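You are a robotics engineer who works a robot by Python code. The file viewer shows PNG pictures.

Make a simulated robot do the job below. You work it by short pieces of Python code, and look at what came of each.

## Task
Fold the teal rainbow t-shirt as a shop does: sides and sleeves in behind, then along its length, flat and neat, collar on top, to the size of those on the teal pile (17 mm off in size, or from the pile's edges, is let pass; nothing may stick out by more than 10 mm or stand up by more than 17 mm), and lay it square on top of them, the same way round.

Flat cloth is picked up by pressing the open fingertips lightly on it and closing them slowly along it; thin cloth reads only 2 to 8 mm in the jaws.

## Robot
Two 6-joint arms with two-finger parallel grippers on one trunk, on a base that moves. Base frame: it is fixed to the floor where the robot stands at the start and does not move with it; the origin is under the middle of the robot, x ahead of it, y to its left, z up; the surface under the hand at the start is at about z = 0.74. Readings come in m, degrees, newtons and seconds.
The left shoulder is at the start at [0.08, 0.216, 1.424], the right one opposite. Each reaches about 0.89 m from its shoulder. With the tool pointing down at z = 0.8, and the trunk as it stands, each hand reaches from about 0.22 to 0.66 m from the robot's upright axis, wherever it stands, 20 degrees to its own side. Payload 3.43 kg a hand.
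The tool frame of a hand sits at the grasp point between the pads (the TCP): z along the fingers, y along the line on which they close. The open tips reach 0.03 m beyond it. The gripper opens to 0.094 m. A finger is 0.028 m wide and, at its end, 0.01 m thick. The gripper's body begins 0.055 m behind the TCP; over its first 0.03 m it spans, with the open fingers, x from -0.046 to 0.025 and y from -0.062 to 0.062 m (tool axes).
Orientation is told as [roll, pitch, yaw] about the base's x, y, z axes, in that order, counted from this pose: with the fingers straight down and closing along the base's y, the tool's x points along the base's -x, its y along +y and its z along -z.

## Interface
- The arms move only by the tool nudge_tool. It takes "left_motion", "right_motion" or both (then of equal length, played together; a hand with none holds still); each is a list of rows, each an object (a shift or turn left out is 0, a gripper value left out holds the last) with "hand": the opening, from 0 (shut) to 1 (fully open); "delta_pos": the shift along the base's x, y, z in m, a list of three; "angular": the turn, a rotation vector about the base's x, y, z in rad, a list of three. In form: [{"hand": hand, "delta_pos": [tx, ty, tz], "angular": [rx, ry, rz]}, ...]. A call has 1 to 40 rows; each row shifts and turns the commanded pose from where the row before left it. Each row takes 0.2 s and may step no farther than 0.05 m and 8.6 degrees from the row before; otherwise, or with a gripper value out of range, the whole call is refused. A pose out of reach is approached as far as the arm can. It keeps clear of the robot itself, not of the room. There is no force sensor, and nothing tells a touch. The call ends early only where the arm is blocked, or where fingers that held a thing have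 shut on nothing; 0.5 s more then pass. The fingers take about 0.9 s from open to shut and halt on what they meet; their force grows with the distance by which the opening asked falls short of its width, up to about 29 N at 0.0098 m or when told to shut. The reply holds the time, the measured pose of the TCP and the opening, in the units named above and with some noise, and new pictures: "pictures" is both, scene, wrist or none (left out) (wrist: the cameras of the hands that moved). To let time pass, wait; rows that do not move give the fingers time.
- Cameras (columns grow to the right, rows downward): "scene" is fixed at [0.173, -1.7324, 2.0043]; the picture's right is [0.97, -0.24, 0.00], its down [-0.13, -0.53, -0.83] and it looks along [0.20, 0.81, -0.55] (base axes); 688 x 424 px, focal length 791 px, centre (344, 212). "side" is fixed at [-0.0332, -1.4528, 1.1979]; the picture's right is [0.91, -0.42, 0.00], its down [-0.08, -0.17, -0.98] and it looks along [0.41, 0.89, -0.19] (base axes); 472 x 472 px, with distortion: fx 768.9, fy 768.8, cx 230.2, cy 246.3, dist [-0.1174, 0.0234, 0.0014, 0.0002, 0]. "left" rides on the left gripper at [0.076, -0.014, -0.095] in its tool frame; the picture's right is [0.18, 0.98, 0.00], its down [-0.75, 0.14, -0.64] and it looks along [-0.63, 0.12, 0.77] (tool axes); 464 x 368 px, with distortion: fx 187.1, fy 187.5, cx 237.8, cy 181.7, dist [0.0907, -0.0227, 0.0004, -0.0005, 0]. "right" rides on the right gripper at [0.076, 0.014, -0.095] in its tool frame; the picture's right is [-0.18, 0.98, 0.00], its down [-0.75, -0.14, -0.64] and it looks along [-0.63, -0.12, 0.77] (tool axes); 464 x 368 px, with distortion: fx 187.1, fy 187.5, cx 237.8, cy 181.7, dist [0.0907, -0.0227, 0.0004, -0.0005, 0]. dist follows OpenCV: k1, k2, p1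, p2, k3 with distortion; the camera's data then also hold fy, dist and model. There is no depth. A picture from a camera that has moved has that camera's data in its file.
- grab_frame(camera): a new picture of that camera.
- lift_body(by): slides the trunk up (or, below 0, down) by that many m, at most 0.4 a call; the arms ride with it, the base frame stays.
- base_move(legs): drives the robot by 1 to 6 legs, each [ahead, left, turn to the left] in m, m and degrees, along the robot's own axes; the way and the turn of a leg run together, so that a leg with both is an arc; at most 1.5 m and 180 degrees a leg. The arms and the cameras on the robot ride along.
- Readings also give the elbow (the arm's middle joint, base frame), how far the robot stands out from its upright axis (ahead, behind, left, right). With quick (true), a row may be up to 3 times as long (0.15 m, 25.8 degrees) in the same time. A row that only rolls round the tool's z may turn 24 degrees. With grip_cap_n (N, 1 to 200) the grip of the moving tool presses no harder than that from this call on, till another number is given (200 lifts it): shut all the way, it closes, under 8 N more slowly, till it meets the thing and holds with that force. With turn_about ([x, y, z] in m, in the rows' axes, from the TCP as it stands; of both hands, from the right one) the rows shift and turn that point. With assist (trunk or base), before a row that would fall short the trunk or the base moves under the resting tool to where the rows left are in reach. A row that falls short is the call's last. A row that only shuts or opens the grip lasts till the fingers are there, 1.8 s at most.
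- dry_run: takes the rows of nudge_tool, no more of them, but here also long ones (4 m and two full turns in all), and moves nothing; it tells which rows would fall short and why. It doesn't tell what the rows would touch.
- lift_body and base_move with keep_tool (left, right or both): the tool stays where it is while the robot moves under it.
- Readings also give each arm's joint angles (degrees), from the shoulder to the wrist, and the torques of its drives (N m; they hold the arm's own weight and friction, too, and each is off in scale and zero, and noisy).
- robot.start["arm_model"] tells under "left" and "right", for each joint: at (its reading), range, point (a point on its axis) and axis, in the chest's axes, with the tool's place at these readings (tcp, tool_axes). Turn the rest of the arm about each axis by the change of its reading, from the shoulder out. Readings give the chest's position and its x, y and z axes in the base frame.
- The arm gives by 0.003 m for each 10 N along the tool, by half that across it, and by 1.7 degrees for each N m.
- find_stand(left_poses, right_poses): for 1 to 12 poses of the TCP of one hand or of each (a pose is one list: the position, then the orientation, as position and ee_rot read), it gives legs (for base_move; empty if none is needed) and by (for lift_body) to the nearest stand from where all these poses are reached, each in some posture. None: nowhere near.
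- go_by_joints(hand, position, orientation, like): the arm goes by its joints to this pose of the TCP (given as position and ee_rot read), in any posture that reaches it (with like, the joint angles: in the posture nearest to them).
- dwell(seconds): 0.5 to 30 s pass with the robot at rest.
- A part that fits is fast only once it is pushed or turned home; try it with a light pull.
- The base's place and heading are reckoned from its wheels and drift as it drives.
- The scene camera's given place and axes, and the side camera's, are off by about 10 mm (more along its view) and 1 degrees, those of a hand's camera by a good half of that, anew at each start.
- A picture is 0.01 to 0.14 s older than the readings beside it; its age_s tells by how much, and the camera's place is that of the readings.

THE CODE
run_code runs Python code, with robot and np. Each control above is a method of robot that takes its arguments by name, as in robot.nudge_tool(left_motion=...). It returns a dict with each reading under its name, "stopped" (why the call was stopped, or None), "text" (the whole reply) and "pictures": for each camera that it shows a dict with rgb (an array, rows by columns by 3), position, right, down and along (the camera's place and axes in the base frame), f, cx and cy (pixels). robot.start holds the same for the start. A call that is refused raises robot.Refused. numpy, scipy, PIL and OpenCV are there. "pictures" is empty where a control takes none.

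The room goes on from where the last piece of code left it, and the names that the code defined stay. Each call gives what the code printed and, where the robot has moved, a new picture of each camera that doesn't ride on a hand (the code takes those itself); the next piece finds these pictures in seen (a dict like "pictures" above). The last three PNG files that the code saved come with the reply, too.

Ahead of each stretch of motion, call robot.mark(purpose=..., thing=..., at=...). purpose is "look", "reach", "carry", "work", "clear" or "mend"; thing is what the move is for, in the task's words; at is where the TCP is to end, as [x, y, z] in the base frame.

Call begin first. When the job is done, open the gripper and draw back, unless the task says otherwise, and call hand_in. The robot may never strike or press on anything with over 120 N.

Request:
begin()

```text
The code runs in /workdir/runs/start0.
clock: 0.0
left_position: [0.5288, 0.0617, 0.9941]
left_ee_rot: [-0.1, -0.1, 0.0]
left_grip_width: 0.0941
left_joint angles: [-18.9, 21.9, 0.0, 92.6, 0.1, -114.3, 19.0]
left_joint torques: [-0.05, 14.76, 1.11, 7.31, 0.13, -0.05, 0.06]
left_elbow: [0.24, 0.161, 1.102]
right_position: [0.4912, -0.4076, 0.9876]
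right_ee_rot: [0.0, 0.0, 0.0]
right_grip_width: 0.0941
right_joint angles: [25.0, 18.5, 0.0, 96.6, 0.0, -115.0, -25.0]
right_joint torques: [-0.46, 10.54, 1.23, 5.0, -0.07, 0.0, -0.28]
right_elbow: [0.216, -0.279, 1.092]
trunk travel left (down, up): [-0.756, 0.084]
robot x, y, heading: [0.0033, -0.0026, 0.0]
stands out: [0.58, 0.33, 0.3, 0.47]
chest position: [0.0003, -0.0001, 1.424]
chest axes: [[1.0, 0.0, -0.0002], [0.0, 1.0, 0.0001], [0.0002, -0.0001, 1.0]]
at 0 s; pictures: scene, side
```

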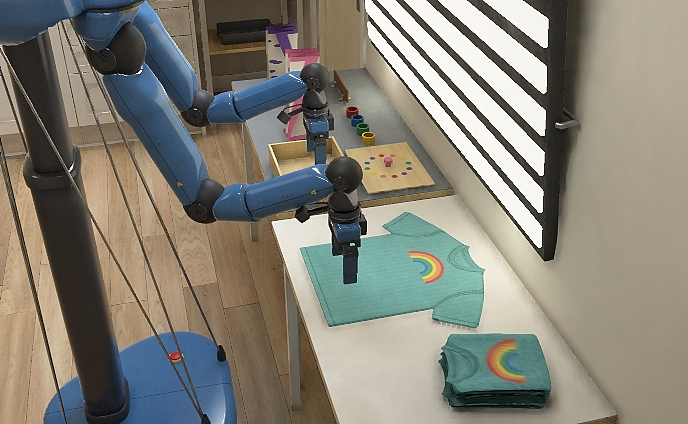

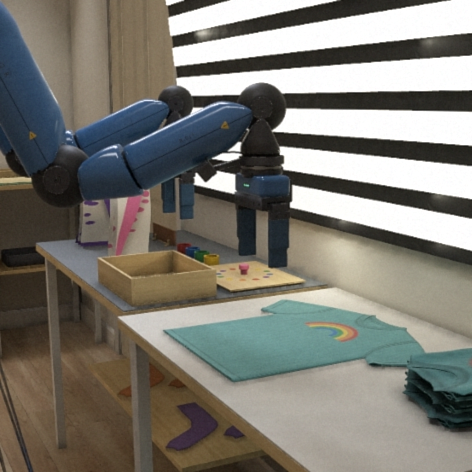

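```python
import numpy as np, cv2
from PIL import Image
print(robot.start.keys())
print(robot.start['arm_model'])
P={}
for c in ['scene','side','left','right']:
    r=robot.grab_frame(camera=c)
    P[c]=r['pictures'][c]
    print(c,{k:v for k,v in P[c].items() if k!='rgb'})
def save(p,name,s=2,crop=None):
    im=p['rgb'] if isinstance(p,dict) else p
    if crop: im=im[crop[1]:crop[3],crop[0]:crop[2]]
    im=cv2.resize(np.ascontiguousarray(im),None,fx=s,fy=s,interpolation=cv2.INTER_CUBIC)
    Image.fromarray(im).save(name)
save(P['scene'],'a.png',4,(260,180,630,424))
save(P['right'],'b.png',2.5)
save(P['left'],'c.png',2.5)
```

```text
dict_keys(['stopped', 'text', 'clock', 'left_position', 'left_ee_rot', 'left_grip_width', 'left_joint angles', 'left_joint torques', 'left_elbow', 'right_position', 'right_ee_rot', 'right_grip_width', 'right_joint angles', 'right_joint torques', 'right_elbow', 'trunk travel left (down, up)', 'robot x, y, heading', 'stands out', 'chest position', 'chest axes', 'pictures', 'arm_model'])
{'left': {'at': [-18.91, 21.88, 0.0, 92.59, 0.07, -114.33, 18.95], 'range': [[-107.0, 107.0], [-66.0, 124.0], [0.0, 0.0], [2.0, 147.0], [-164.0, 164.0], [-115.0, 115.0], [-172.0, 172.0]], 'point': [[0.0796, 0.2157, 0.1021], [0.0797, 0.2157, 0.0002], [0.118, 0.2026, -0.1007], [0.24, 0.1608, -0.3223], [0.342, 0.1259, -0.3139], [0.5279, 0.0622, -0.2244], [0.5281, 0.0621, -0.2944]], 'axis': [[-0.0002, 0.0001, 1.0], [-0.324, -0.946, 0.0], [0.0, 0.0, 0.0], [-0.324, -0.946, 0.0], [-0.861, 0.2949, -0.4145], [-0.3245, -0.9459, 0.0011], [-0.0022, 0.0019, 1.0]], 'slides': [False, False, False, False, False, False, False], 'tcp': [0.5284, 0.0618, -0.4294], 'tool_axes': [[-1.0, -0.0002, -0.0022], [-0.0002, 1.0, -0.0019], [0.0022, -0.0019, -1.0]]}, 'right': {'at': [25.04, 18.47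, 0.0, 96.56, 0.02, -114.98, -25.0], 'range': [[-107.0, 107.0], [-66.0, 124.0], [0.0, 0.0], [2.0, 147.0], [-164.0, 164.0], [-115.0, 115.0], [-172.0, 172.0]], 'point': [[0.0796, -0.2155, 0.1021], [0.0797, -0.2155, 0.0002], [0.1109, -0.2301, -0.1029], [0.2156, -0.279, -0.3318], [0.3132, -0.3246, -0.3223], [0.4904, -0.4074, -0.2308], [0.4905, -0.4074, -0.3008]], 'axis': [[0.0002, -0.0001, -1.0], [-0.4232, -0.906, 0.0], [0.0, 0.0, 0.0], [-0.4232, -0.906, 0.0], [0.8208, -0.3834, 0.4234], [-0.4231, -0.9061, -0.0004], [0.0013, -0.0001, -1.0]], 'slides': [False, False, False, False, False, False, False], 'tcp': [0.4907, -0.4074, -0.4358], 'tool_axes': [[-1.0, 0.0005, -0.0013], [0.0005, 1.0, -0.0001], [0.0013, -0.0001, -1.0]]}}
scene {'position': array([ 0.173 , -1.7324,  2.0043]), 'right': array([ 0.9704, -0.2414,  0.    ]), 'down': array([-0.1331, -0.5348, -0.8344]), 'along': array([ 0.2015,  0.8098, -0.5511]), 'f': 791.2, 'cx': 344.0, 'cy': 212.0, 'age_s': 0.103}
side {'position': array([-0.0332, -1.4528,  1.1979]), 'right': array([ 0.9092, -0.4164,  0.    ]), 'down': array([-0.0776, -0.1695, -0.9825]), 'along': array([ 0.4091,  0.8933, -0.1864]), 'f': 768.9, 'cx': 230.2, 'cy': 246.3, 'fy': 768.8, 'dist': array([-0.1174,  0.0234,  0.0014,  0.0002,  0.    ]), 'model': 'radial', 'age_s': 0.093}
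left {'position': array([0.4517, 0.0479, 1.089 ]), 'right': array([-0.1841,  0.9829, -0.0028]), 'down': array([0.7516, 0.1427, 0.644 ]), 'along': array([ 0.6334,  0.1165, -0.7651]), 'f': 187.1, 'cx': 237.8, 'cy': 181.7, 'fy': 187.5, 'dist': array([ 0.0907, -0.0227,  0.0004, -0.0005,  0.    ]), 'model': 'radial', 'age_s': 0.022}
right {'position': array([ 0.4148, -0.3938,  1.0828]), 'right': array([0.1848, 0.9828, 0.    ]), 'down': array([ 0.7522, -0.1415,  0.6435]), 'along': array([ 0.6325, -0.1189, -0.7654]), 'f': 187.1, 'cx': 237.8, 'cy': 181.7, 'fy': 187.5, 'dist': array([ 0.0907, -0.0227,  0.0004, -0.0005,  0.    ]), 'model': 'radial', 'age_s': 0.032}
at 0 s; pictures: a.png, b.png, c.png
```

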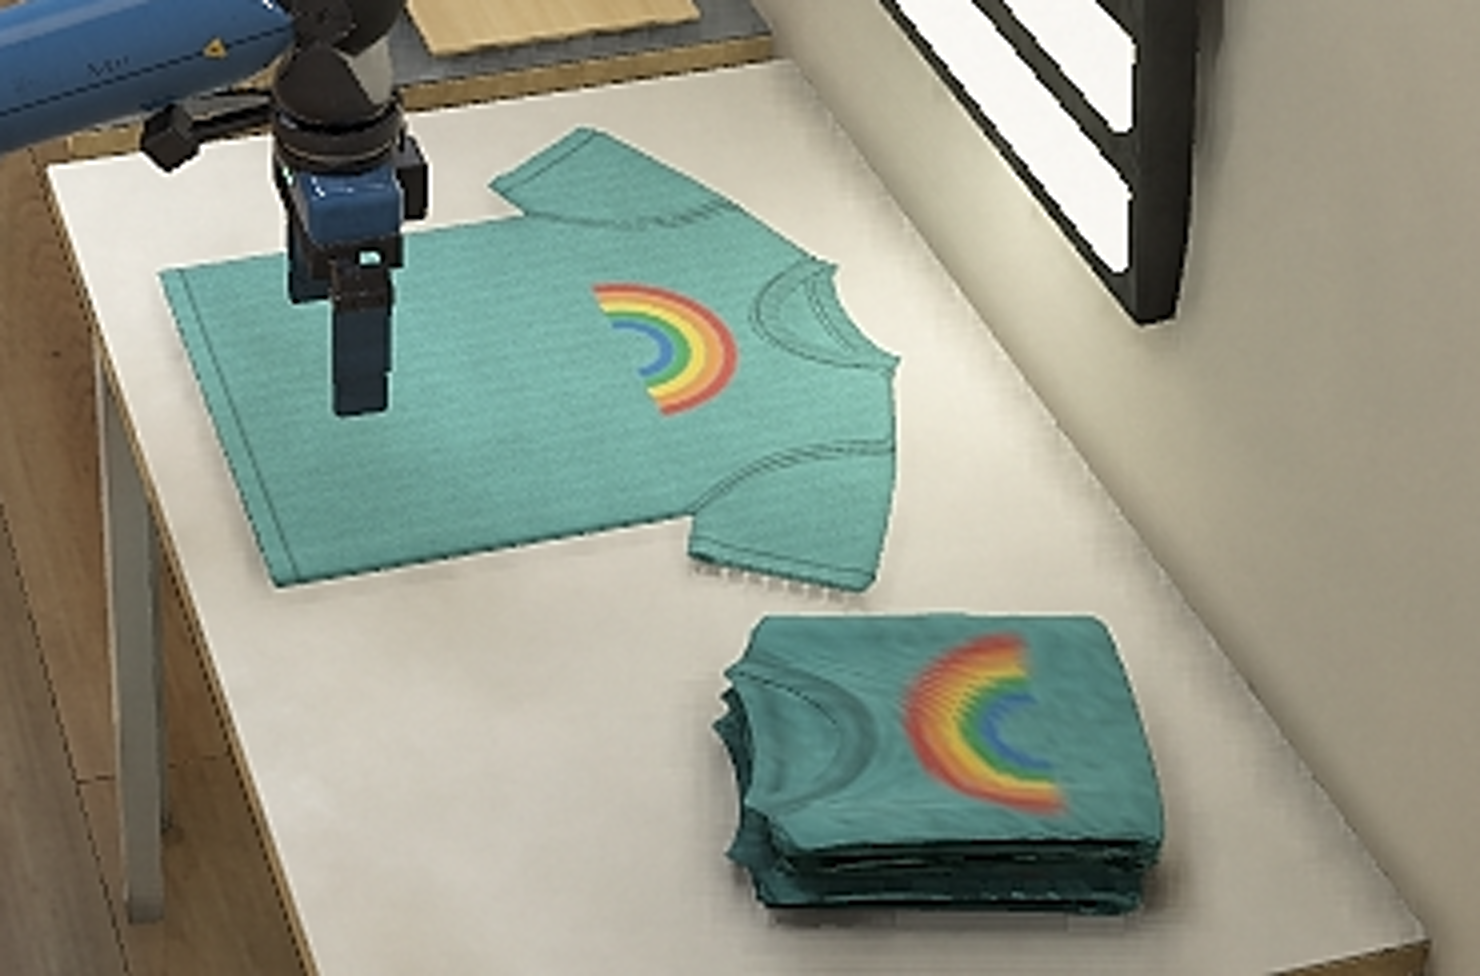

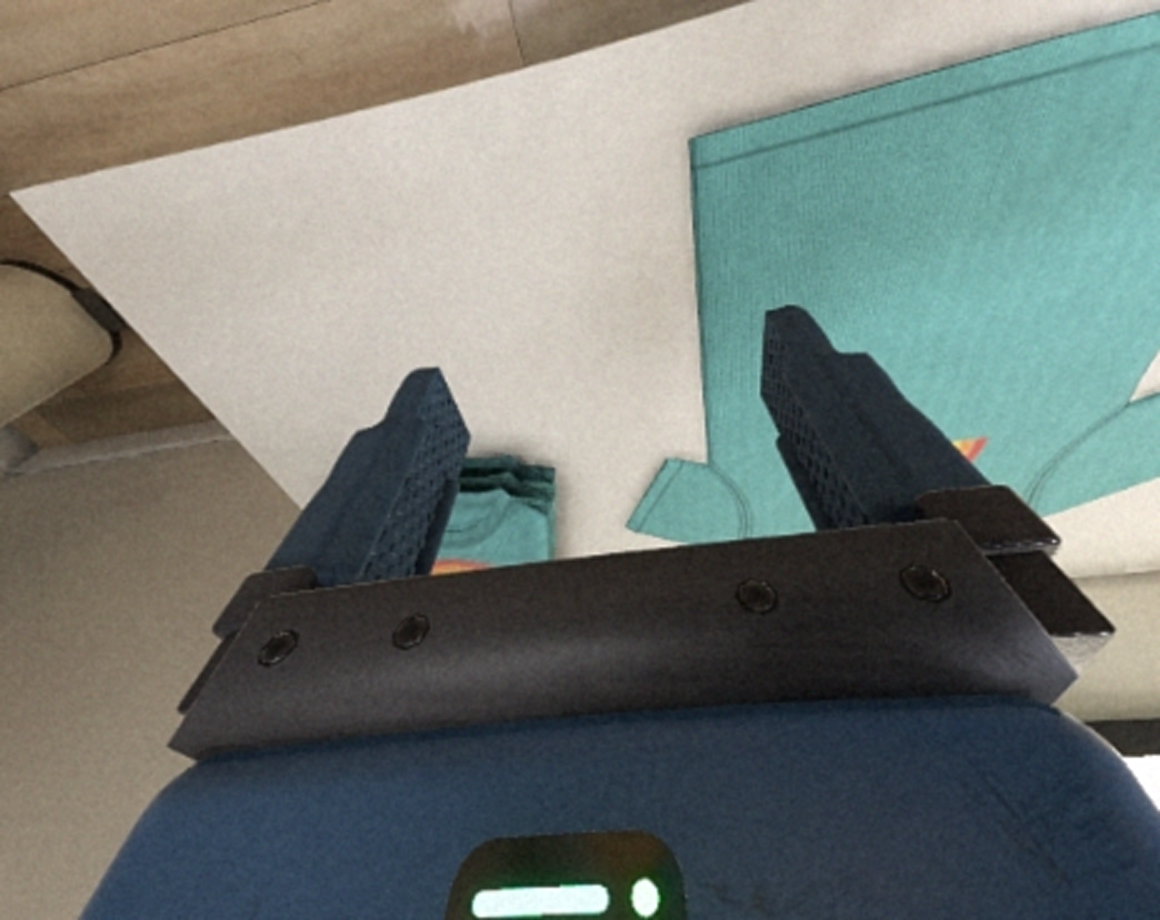

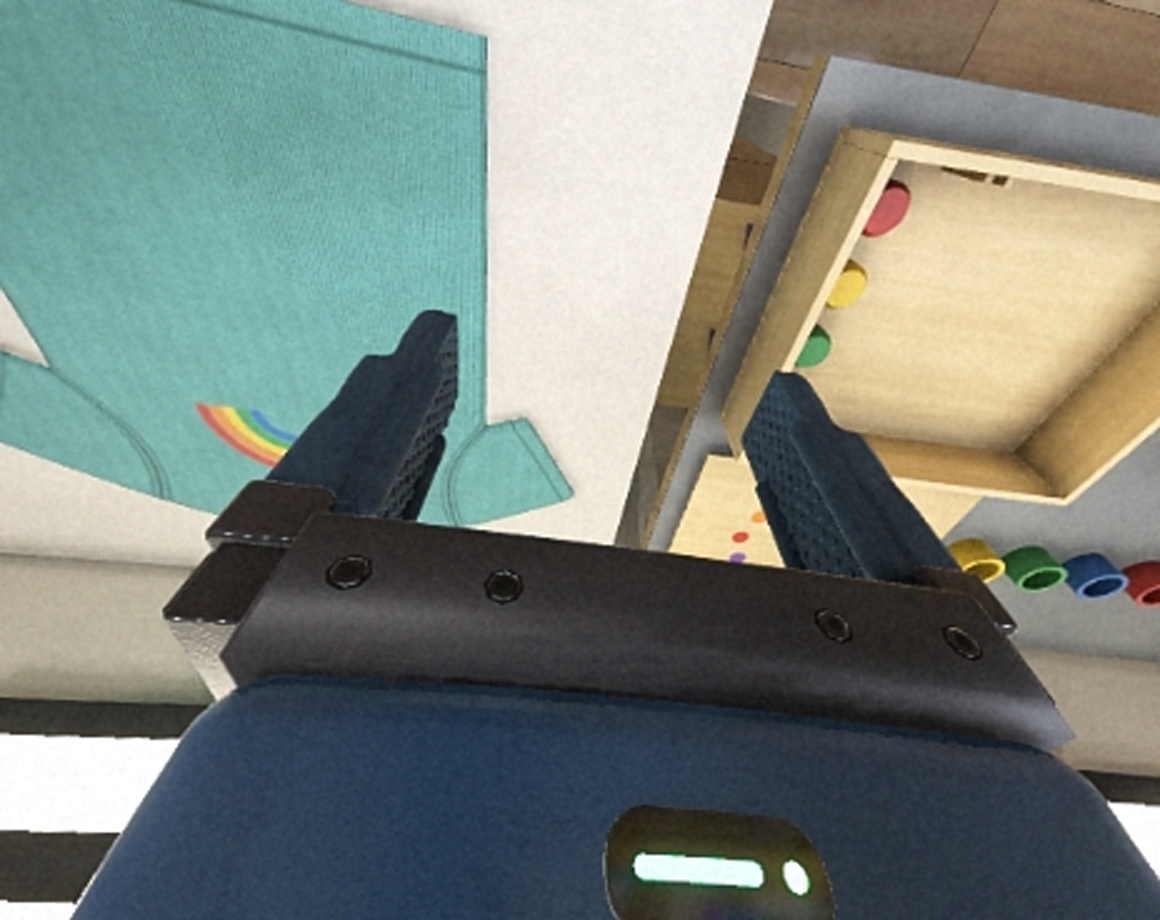

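```python
def proj(p,X):
    X=np.asarray(X,float); d=X-p['position']
    x=d@p['right']; y=d@p['down']; z=d@p['along']
    x=x/z; y=y/z
    if 'dist' in p:
        k1,k2,p1,p2,k3=p['dist']; r2=x*x+y*y
        f=1+k1*r2+k2*r2*r2+k3*r2**3
        xd=x*f+2*p1*x*y+p2*(r2+2*x*x); yd=y*f+p1*(r2+2*y*y)+2*p2*x*y
        bad=(r2>3.2)|(z<0)
        x=np.where(bad,1e3,xd); y=np.where(bad,1e3,yd)
    return np.stack([p['cx']+p['f']*x,p['cy']+p.get('fy',p['f'])*y],-1)
def ray(p,uv):
    u,v=uv
    K=np.array([[p['f'],0,p['cx']],[0,p.get('fy',p['f']),p['cy']],[0,0,1]])
    if 'dist' in p:
        x,y=cv2.undistortPointsIter(np.array([[[u,v]]],float),K,np.array(p['dist'],float),None,None,(3,100,1e-9))[0,0]
    else: x,y=(u-p['cx'])/p['f'],(v-p['cy'])/p['f']
    d=p['right']*x+p['down']*y+p['along']; return d/np.linalg.norm(d)
def hit(p,uv,z=0.74):
    d=ray(p,uv); return p['position']+d*(z-p['position'][2])/d[2]
def tri(obs):
    A=np.zeros((3,3));b=np.zeros(3)
    for p,uv in obs:
        d=ray(p,uv);M=np.eye(3)-np.outer(d,d);A+=M;b+=M@p['position']
    X=np.linalg.solve(A,b)
    return X,[np.round(proj(p,X)-uv,1) for p,uv in obs]
def ortho(p,z=0.74,xr=(0.3,1.1),yr=(-1.0,0.25),res=0.001,grid=True):
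    # up=+x, left=+y
    xs=np.arange(xr[1],xr[0],-res); ys=np.arange(yr[1],yr[0],-res)
    X,Y=np.meshgrid(xs,ys,indexing='ij')
    uv=proj(p,np.stack([X,Y,np.full_like(X,z)],-1)).astype(np.float32)
    im=cv2.remap(p['rgb'],uv[...,0],uv[...,1],cv2.INTER_CUBIC)
    if grid:
        o=im.copy()
        for x in np.arange(np.ceil(xr[0]*20)/20,xr[1],0.05):
            r=int(round((xr[1]-x)/res)); cv2.line(o,(0,r),(im.shape[1],r),(255,0,0),1); cv2.putText(im,'%.2f'%x,(2,r-2),0,0.45,(255,255,0),1);cv2.putText(o,'%.2f'%x,(2,r-2),0,0.45,(255,255,0),1)
        for y in np.arange(np.ceil(yr[0]*20)/20,yr[1],0.05):
            c=int(round((yr[1]-y)/res)); cv2.line(o,(c,0),(c,im.shape[0]),(255,0,0),1); cv2.putText(im,'%.2f'%y,(c+2,12),0,0.4,(255,255,0),1);cv2.putText(o,'%.2f'%y,(c+2,12),0,0.4,(255,255,0),1)
        im=cv2.addWeighted(im,0.7,o,0.3,0)
    return im
Image.fromarray(ortho(P['scene'])).save('a.png')
Image.fromarray(ortho(P['right'])).save('b.png')
Image.fromarray(ortho(P['left'])).save('c.png')
```

```text
at 0 s; pictures: a.png, b.png, c.png
```

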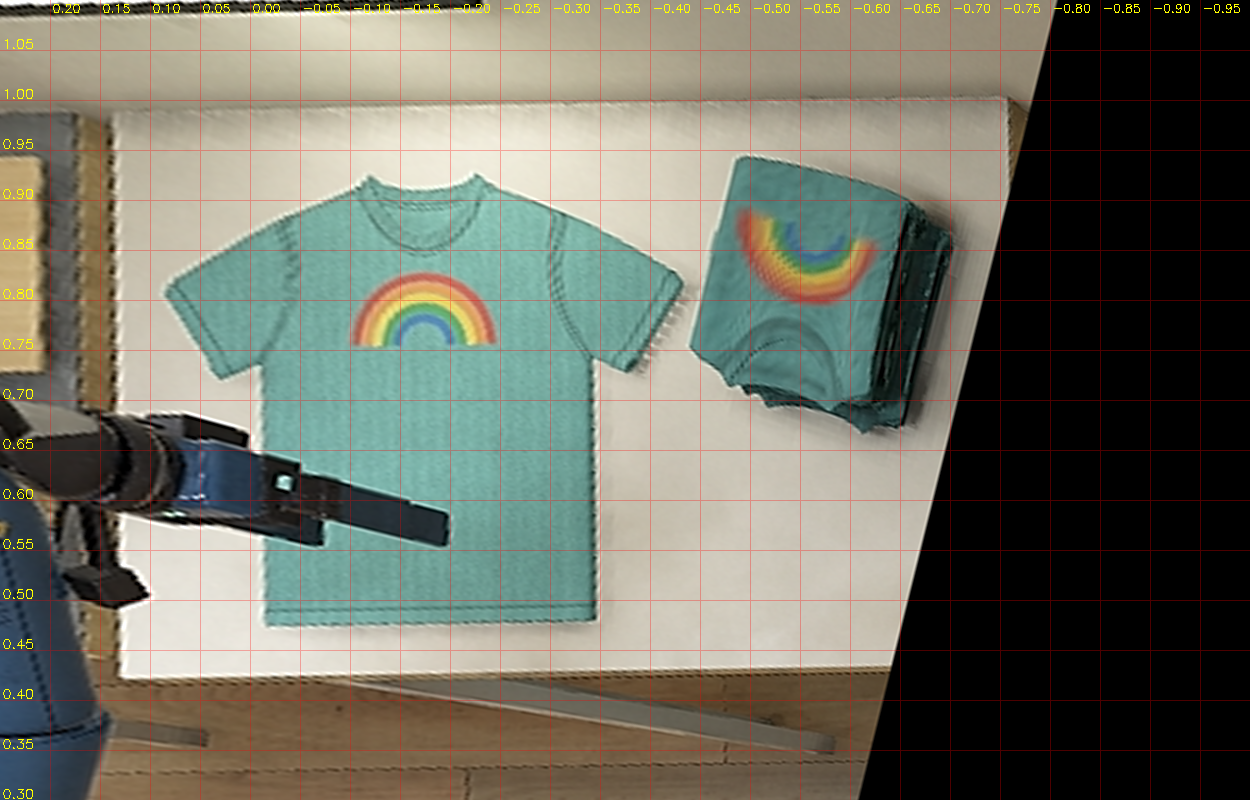

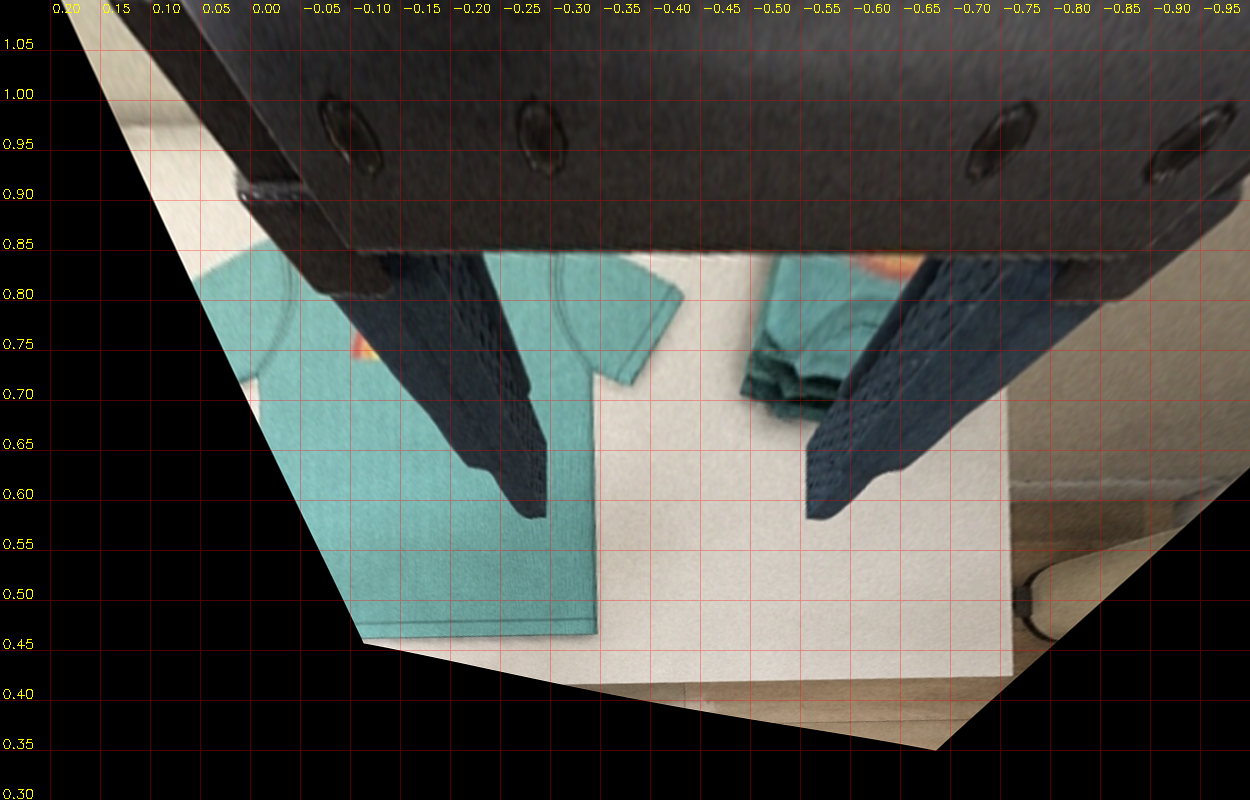

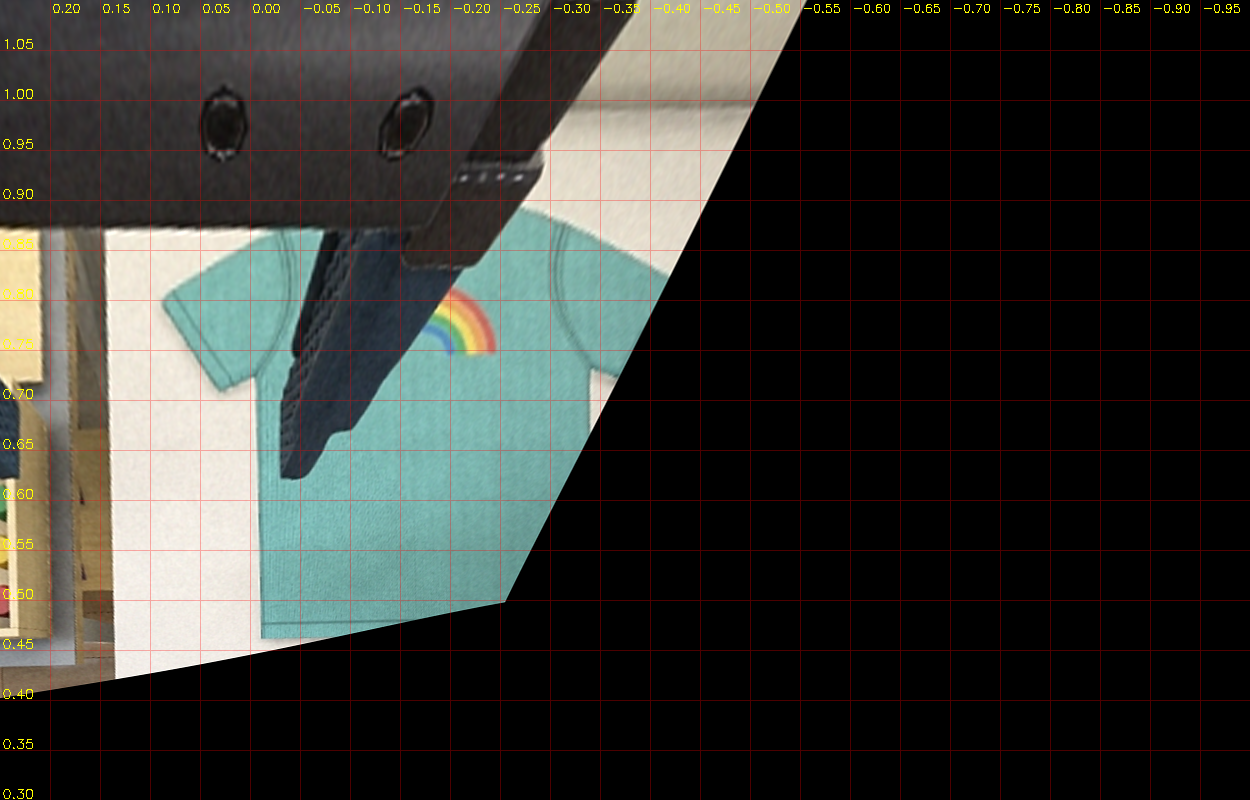

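```python
def avg(c,n=6):
    ps=[robot.grab_frame(camera=c)['pictures'][c] for i in range(n)]
    p=dict(ps[0]); p['rgb']=np.mean([q['rgb'].astype(float) for q in ps],0).round().astype(np.uint8)
    for k in ['position','right','down','along']: p[k]=np.mean([q[k] for q in ps],0)
    return p
P0={c:avg(c) for c in ['scene','side','left','right']}
def zoom(p,name,crop,s,gain=1.0,gamma=1.0,step=10,pts=None):
    im=p['rgb'][crop[1]:crop[3],crop[0]:crop[2]].astype(float)
    im=np.clip(255*(im*gain/255)**gamma,0,255).astype(np.uint8)
    im=cv2.resize(im,None,fx=s,fy=s,interpolation=cv2.INTER_CUBIC)
    for u in range((crop[0]+step-1)//step*step,crop[2],step):
        x=int((u-crop[0]+0.5)*s); cv2.line(im,(x,0),(x,8),(255,0,0),1); cv2.putText(im,str(u),(x-12,20),0,0.4,(255,0,0),1)
    for v in range((crop[1]+step-1)//step*step,crop[3],step):
        y=int((v-crop[1]+0.5)*s); cv2.line(im,(0,y),(8,y),(255,0,0),1); cv2.putText(im,str(v),(10,y+4),0,0.4,(255,0,0),1)
    if pts is not None:
        for u,v in pts:
            cv2.drawMarker(im,(int((u-crop[0]+0.5)*s),int((v-crop[1]+0.5)*s)),(255,0,255),0,10,1)
    Image.fromarray(im).save(name)
zoom(P0['scene'],'a.png',(420,315,570,424),8,gamma=0.7)
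zoom(P0['side'],'b.png',(100,260,472,472),4,gamma=0.7,step=20)
zoom(P0['scene'],'c.png',(0,0,688,424),2,gamma=0.7,step=50)
```

```text
at 0 s; pictures: a.png, b.png, c.png
```

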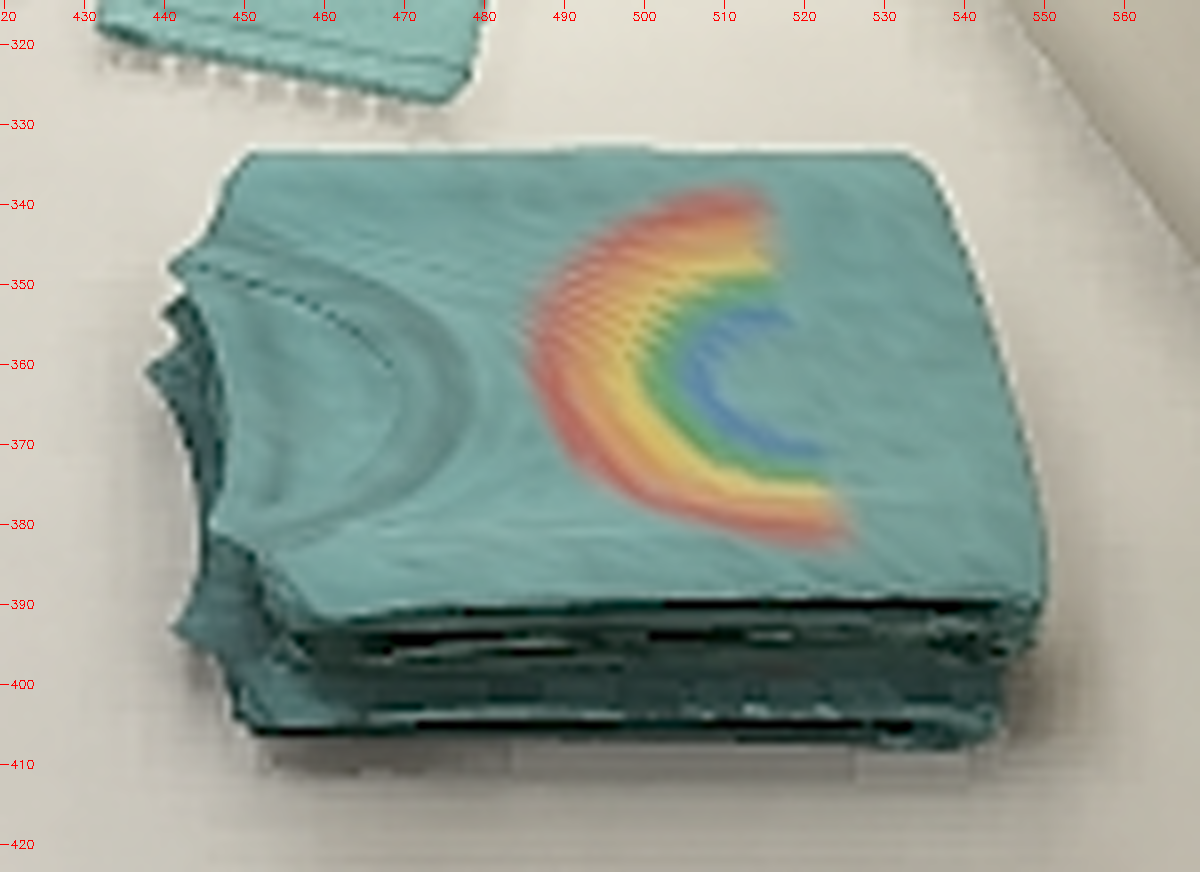

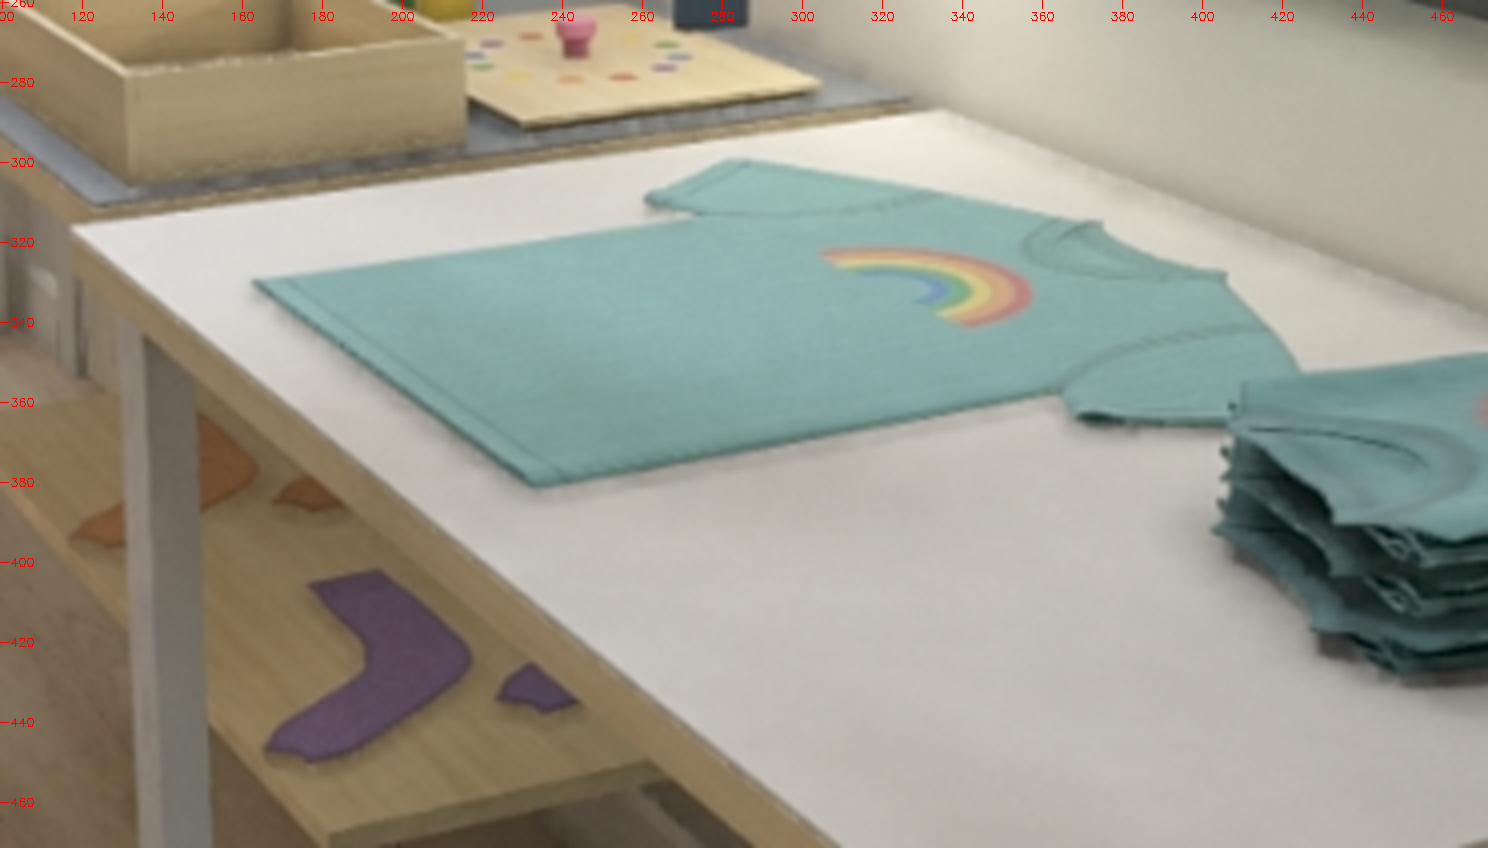

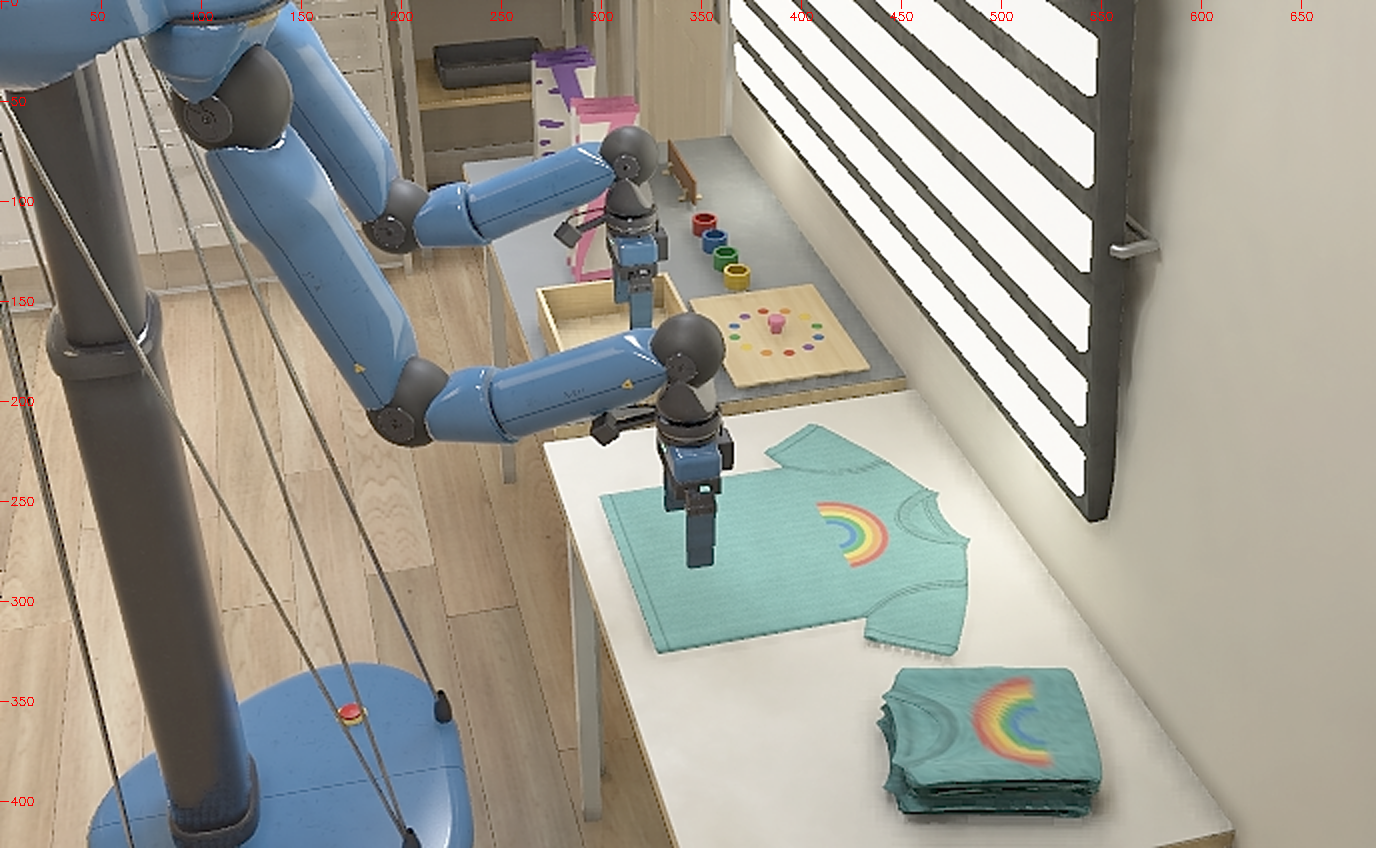

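```python
zoom(P0['scene'],'a.png',(265,185,495,335),6)
zoom(P0['right'],'b.png',(170,0,464,240),5)
zoom(P0['left'],'c.png',(0,0,340,240),4)
```

```text
at 0 s; pictures: a.png, b.png, c.png
```

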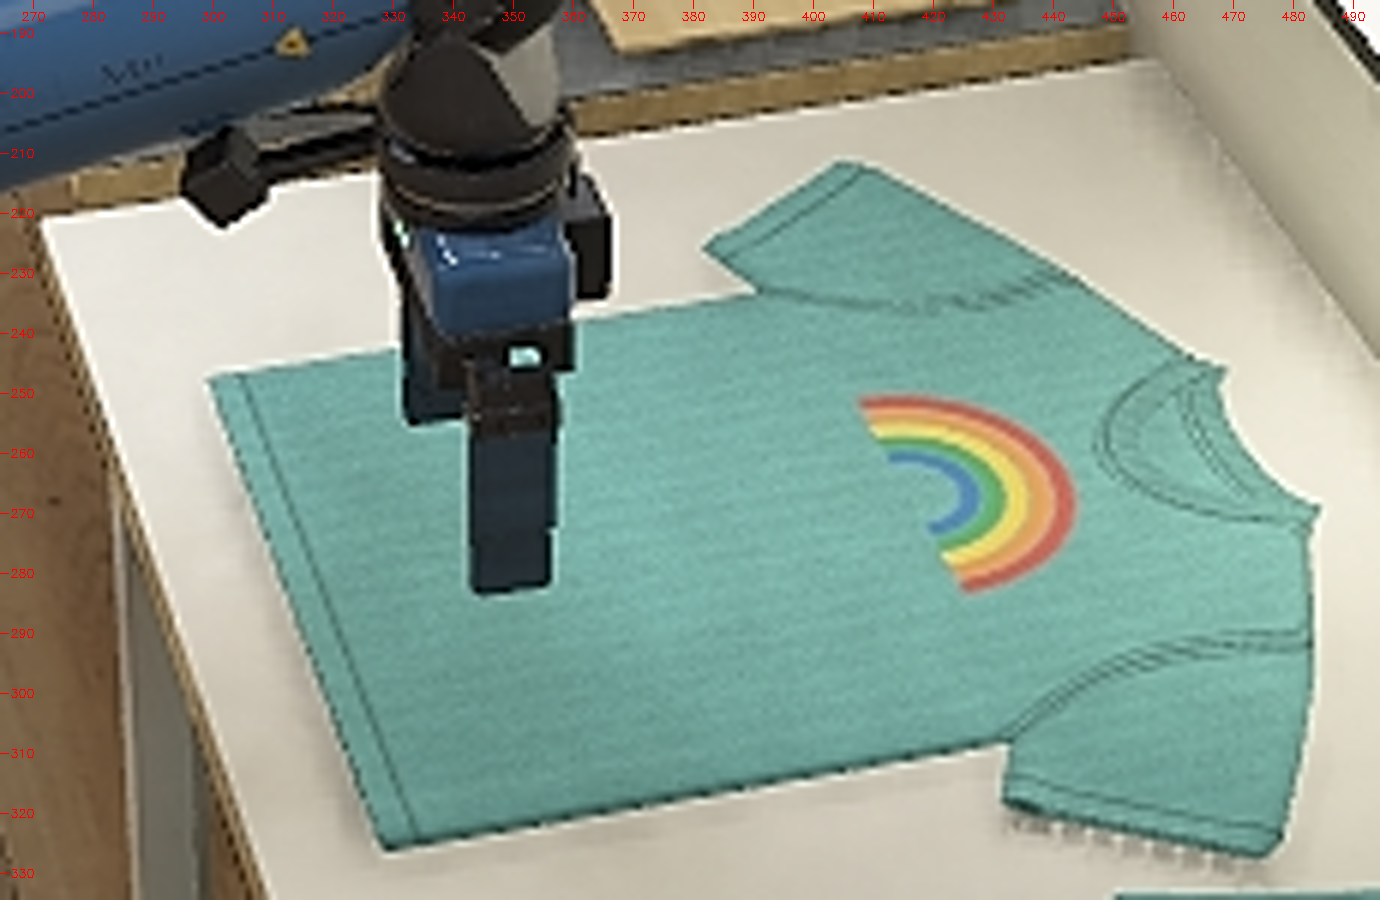

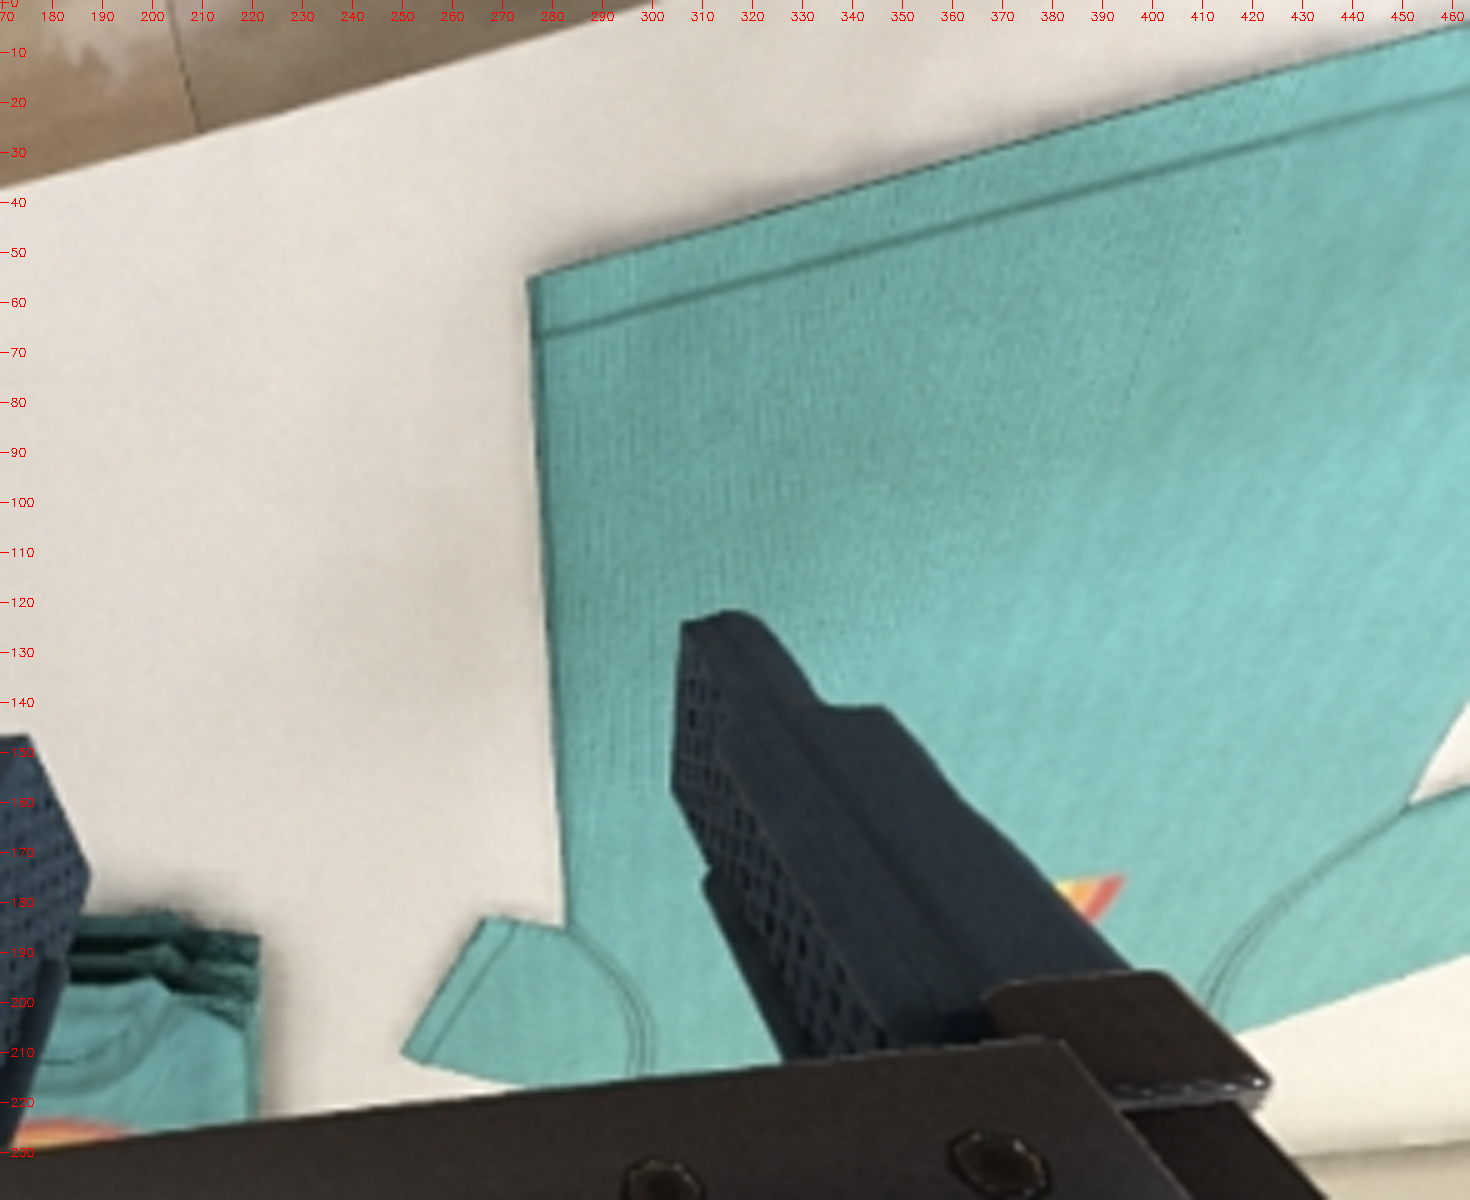

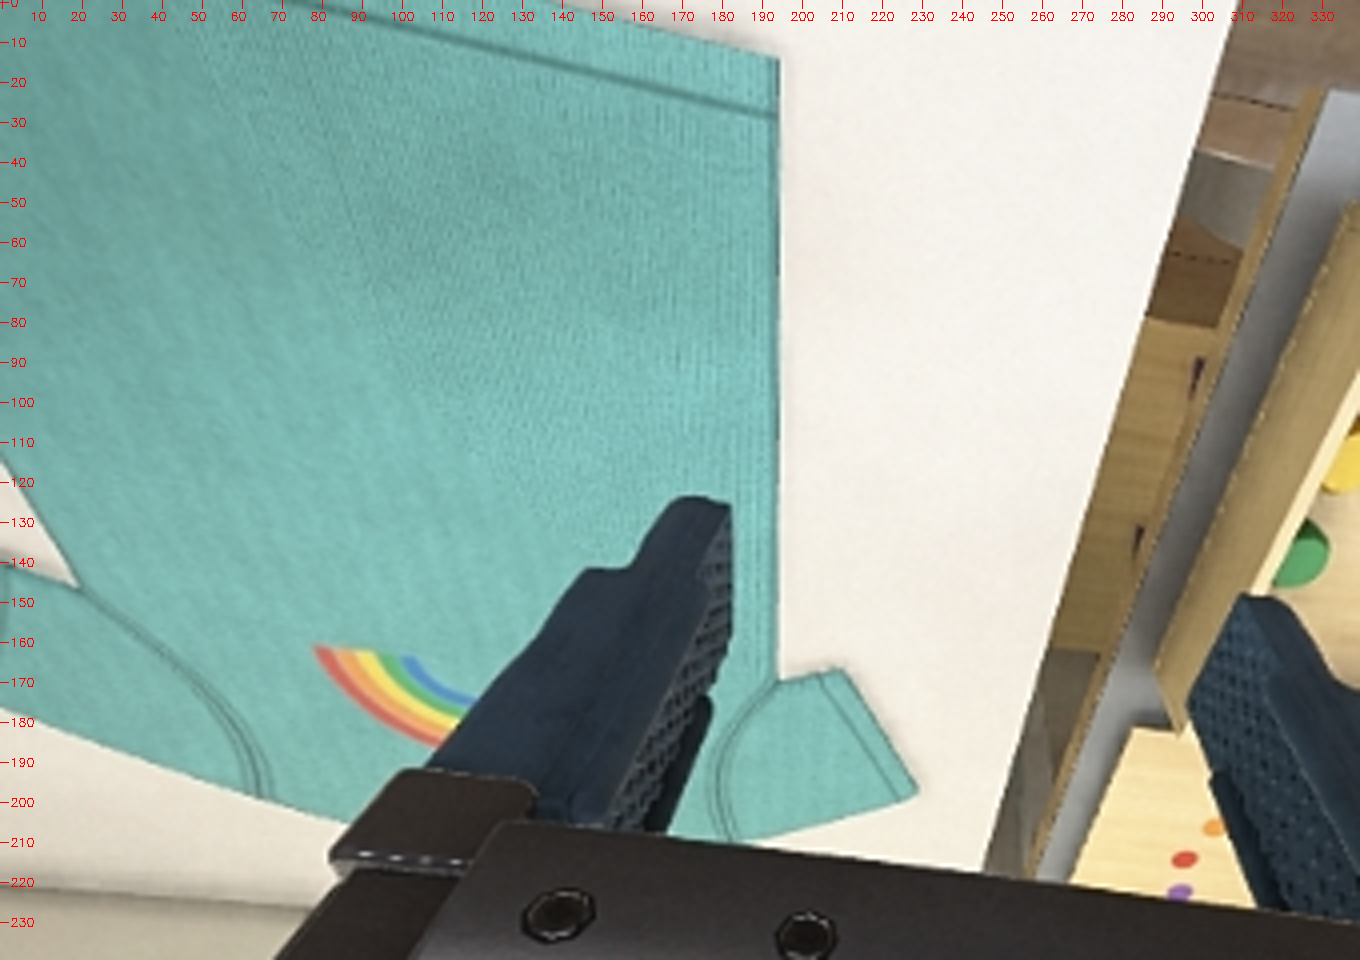

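```python
from scipy.optimize import least_squares
from scipy.spatial.transform import Rotation as Rot
R0=np.diag([-1.,1,-1])
def Rtool(rpy): return Rot.from_euler('xyz',rpy,degrees=True).as_matrix()@R0
def z2p(crop,s,xy): return np.array([crop[0]+xy[0]/s-0.5,crop[1]+xy[1]/s-0.5])
sc=lambda x,y:z2p((265,185),6,(x,y)); rc=lambda x,y:z2p((170,0),5,(x,y)); lc=lambda x,y:z2p((0,0),4,(x,y)); sd=lambda x,y:z2p((100,260),4,(x,y)); sp=lambda x,y:z2p((420,315),8,(x,y))
obs={
'hemL':{'scene':sc(206,379),'left':lc(780,58),'side':sd(252,281)},
'hemR':{'scene':sc(385,851),'right':rc(526,277),'side':sd(535,487)},
'pitL':{'scene':sc(757,292),'left':lc(778,681),'right':rc(1408,806),'side':sd(695,216)},
'pitR':{'scene':sc(1006,741),'left':lc(81,589),'right':rc(567,928),'side':sd(1060,390)},
'cuffLlo':{'scene':sc(702,247),'left':lc(842,668),'side':sd(643,197)},
'cuffLhi':{'scene':sc(842,159),'left':lc(919,793),'side':sd(731,158)},
'cuffRlo':{'scene':sc(1003,800),'right':rc(484,917),'side':sd(1073,415)},
'cuffRhi':{'scene':sc(1272,858),'right':rc(400,1053)},
'rbL':{'scene':sc(857,398),'right':rc(1127,875),'side':sd(818,252)},
'rbR':{'scene':sc(966,595),'left':lc(311,645),'side':sd(968,328)},
'colL':{'scene':sc(1226,368),'side':sd(1102,222)},
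'colR':{'scene':sc(1321,508),'side':sd(1227,272)},
'T_FL':{'scene':sc(40,220),'side':sd(72,228)},
'T_BL':{'scene':sc(1158,60),'side':sd(945,110)},
'p_colL':{'scene':sp(168,266),'right':rc(160,979),'side':sd(1228,425)},
'p_colR':{'scene':sp(207,526),'side':sd(1335,520)},
'p_shL':{'scene':sp(249,153),'side':sd(1241,383),'right':rc(246,1003)},
}
names=list(obs); cams=['scene','side','left','right']
S=robot.start
tool={h:(np.array(S[h+'_position']),Rtool(S[h+'_ee_rot'])) for h in ['left','right']}
def adj(p,x):
    q=dict(p); B=np.stack([p['right'],p['down'],p['along']],1)
    B2=B@Rot.from_rotvec(x[3:6]).as_matrix()
    q['position']=p['position']+B@x[:3]; q['right'],q['down'],q['along']=B2.T
    return q
tips=[('right','right',(1,1),rc(682,622)),('right','right',(-1,1),rc(671,790)),('right','right',(1,-1),rc(29,735)),('right','right',(-1,-1),rc(91,875)),
      ('left','left',(1,-1),lc(731,505)),('left','left',(-1,-1),lc(731,636)),('left','left',(1,1),lc(1241,596)),('left','left',(-1,1),lc(1187,700))]
X0=np.array([tri([(P0[c],uv) for c,uv in obs[n].items()])[0] for n in names])
def res(x):
    C={c:adj(P0[c],x[6*i:6*i+6]) for i,c in enumerate(cams)}
    zt,hw,tl,gap=x[24:28]; X=x[28:].reshape(-1,3); r=[]
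    for i,c in enumerate(cams):
        sp_,sr=(0.008,np.radians(0.7)) if i<2 else (0.004,np.radians(0.45))
        r+=list(x[6*i:6*i+3]/(sp_*np.array([1,1,1.8])))+list(x[6*i+3:6*i+6]/sr)
    for n,Xi in zip(names,X):
        for c,uv in obs[n].items(): r+=list((proj(C[c],Xi)-uv)/0.6)
        if n[:2]=='T_': r.append((Xi[2]-zt)/0.0005)
        elif n[:2]!='p_': r.append((Xi[2]-zt-0.003)/0.001)
    for c,h,(a,b),uv in tips:
        r+=list((proj(C[c],tool[h][0]+tool[h][1]@np.array([a*hw,b*gap,tl]))-uv)/0.8)
    # right near fingertip in scene cam (outer bottom edge centre)
    r+=list((proj(C['scene'],tool['right'][0]+tool['right'][1]@np.array([0,-0.055,0.029]))-sc(511,591))/0.7)
    r+=[(hw-0.0135)/0.001,(tl-0.03)/0.001,(gap-0.047)/0.0005,(zt-0.74)/0.01]
    return np.array(r)
x0=np.r_[np.zeros(24),0.74,0.0135,0.03,0.047,X0.ravel()]
sol=least_squares(res,x0,loss='soft_l1'); x=sol.x
cov=np.linalg.inv(sol.jac.T@sol.jac)
print('cost',sol.cost,len(sol.fun),'zt etc',x[24:28],np.sqrt(np.diag(cov))[24:28])
CAL={c:x[6*i:6*i+6] for i,c in enumerate(cams)}
for c in cams: print(c,np.round(CAL[c][:3]*1000,1),np.round(np.degrees(CAL[c][3:]),2))
F=dict(zip(names,x[28:].reshape(-1,3)))
for n in names: print(n,np.round(F[n],4),{c:np.round(proj(adj(P0[c],CAL[c]),F[n])-uv,1).tolist() for c,uv in obs[n].items()})
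C0={c:adj(P0[c],CAL[c]) for c in cams}
```

```text
cost 21.655544562546964 154 zt etc [0.73906005 0.01339087 0.02984814 0.04726337] [0.0023602  0.00030118 0.00096215 0.00050663]
scene [-2.6  1.4 -4.8] [-0.01 -0.22  0.07]
side [-4.4 -1.1  2.2] [ 0.04 -0.07  0.7 ]
left [-5.6  2.3  0.3] [ 0.32 -0.03  0.05]
right [-1.7  0.5  1.5] [-0.44  0.05 -0.22]
hemL [ 0.4625 -0.0163  0.7415] {'scene': [0.1, -0.4], 'left': [-0.2, 0.1], 'side': [-0.4, -0.1]}
hemR [ 0.4686 -0.3502  0.7422] {'scene': [-0.1, 0.6], 'right': [0.2, -0.1], 'side': [0.4, -0.1]}
pitL [ 0.7235 -0.0105  0.7416] {'scene': [-0.2, -0.5], 'left': [-0.1, -0.1], 'right': [-0.0, -0.3], 'side': [0.6, -0.3]}
pitR [ 0.7317 -0.3442  0.7417] {'scene': [0.6, -0.0], 'left': [-0.1, 0.0], 'right': [-0.2, 0.0], 'side': [-0.6, -0.2]}
cuffLlo [0.7078 0.0253 0.7429] {'scene': [0.0, 0.4], 'left': [0.1, 0.4], 'side': [-0.2, 0.9]}
cuffLhi [0.7954 0.0833 0.7426] {'scene': [0.2, -0.0], 'left': [0.2, -0.3], 'side': [0.1, 0.3]}
cuffRlo [ 0.7157 -0.3808  0.743 ] {'scene': [-0.2, 0.4], 'right': [0.7, -0.3], 'side': [0.4, 0.2]}
cuffRhi [ 0.8085 -0.4364  0.7418] {'scene': [-0.2, -0.1], 'right': [-0.1, 0.3]}
rbL [ 0.7436 -0.1041  0.742 ] {'scene': [0.3, -0.0], 'right': [-0.1, 0.3], 'side': [-0.7, 0.1]}
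rbR [ 0.745  -0.2496  0.7421] {'scene': [-0.0, -0.1], 'left': [0.1, -0.4], 'side': [0.2, -0.1]}
colL [ 0.9117 -0.1231  0.7418] {'scene': [-0.1, 0.1], 'side': [0.0, -0.3]}
colR [ 0.9137 -0.2305  0.7418] {'scene': [-0.1, 0.1], 'side': [0.1, -0.3]}
T_FL [0.4109 0.1302 0.739 ] {'scene': [0.1, 0.1], 'side': [-0.1, -0.2]}
T_BL [0.9769 0.1372 0.7391] {'scene': [-0.2, -0.2], 'side': [0.2, 0.2]}
p_colL [ 0.685  -0.5272  0.7894] {'scene': [0.8, -0.7], 'right': [-0.3, -0.1], 'side': [-0.3, 0.3]}
p_colR [ 0.6598 -0.624   0.7882] {'scene': [0.1, 0.1], 'side': [-0.1, -0.0]}
p_shL [ 0.7166 -0.495   0.7923] {'scene': [-0.8, 0.5], 'side': [0.1, 0.1], 'right': [0.3, 4.0]}
at 0 s; pictures: none, as the robot has not moved
```

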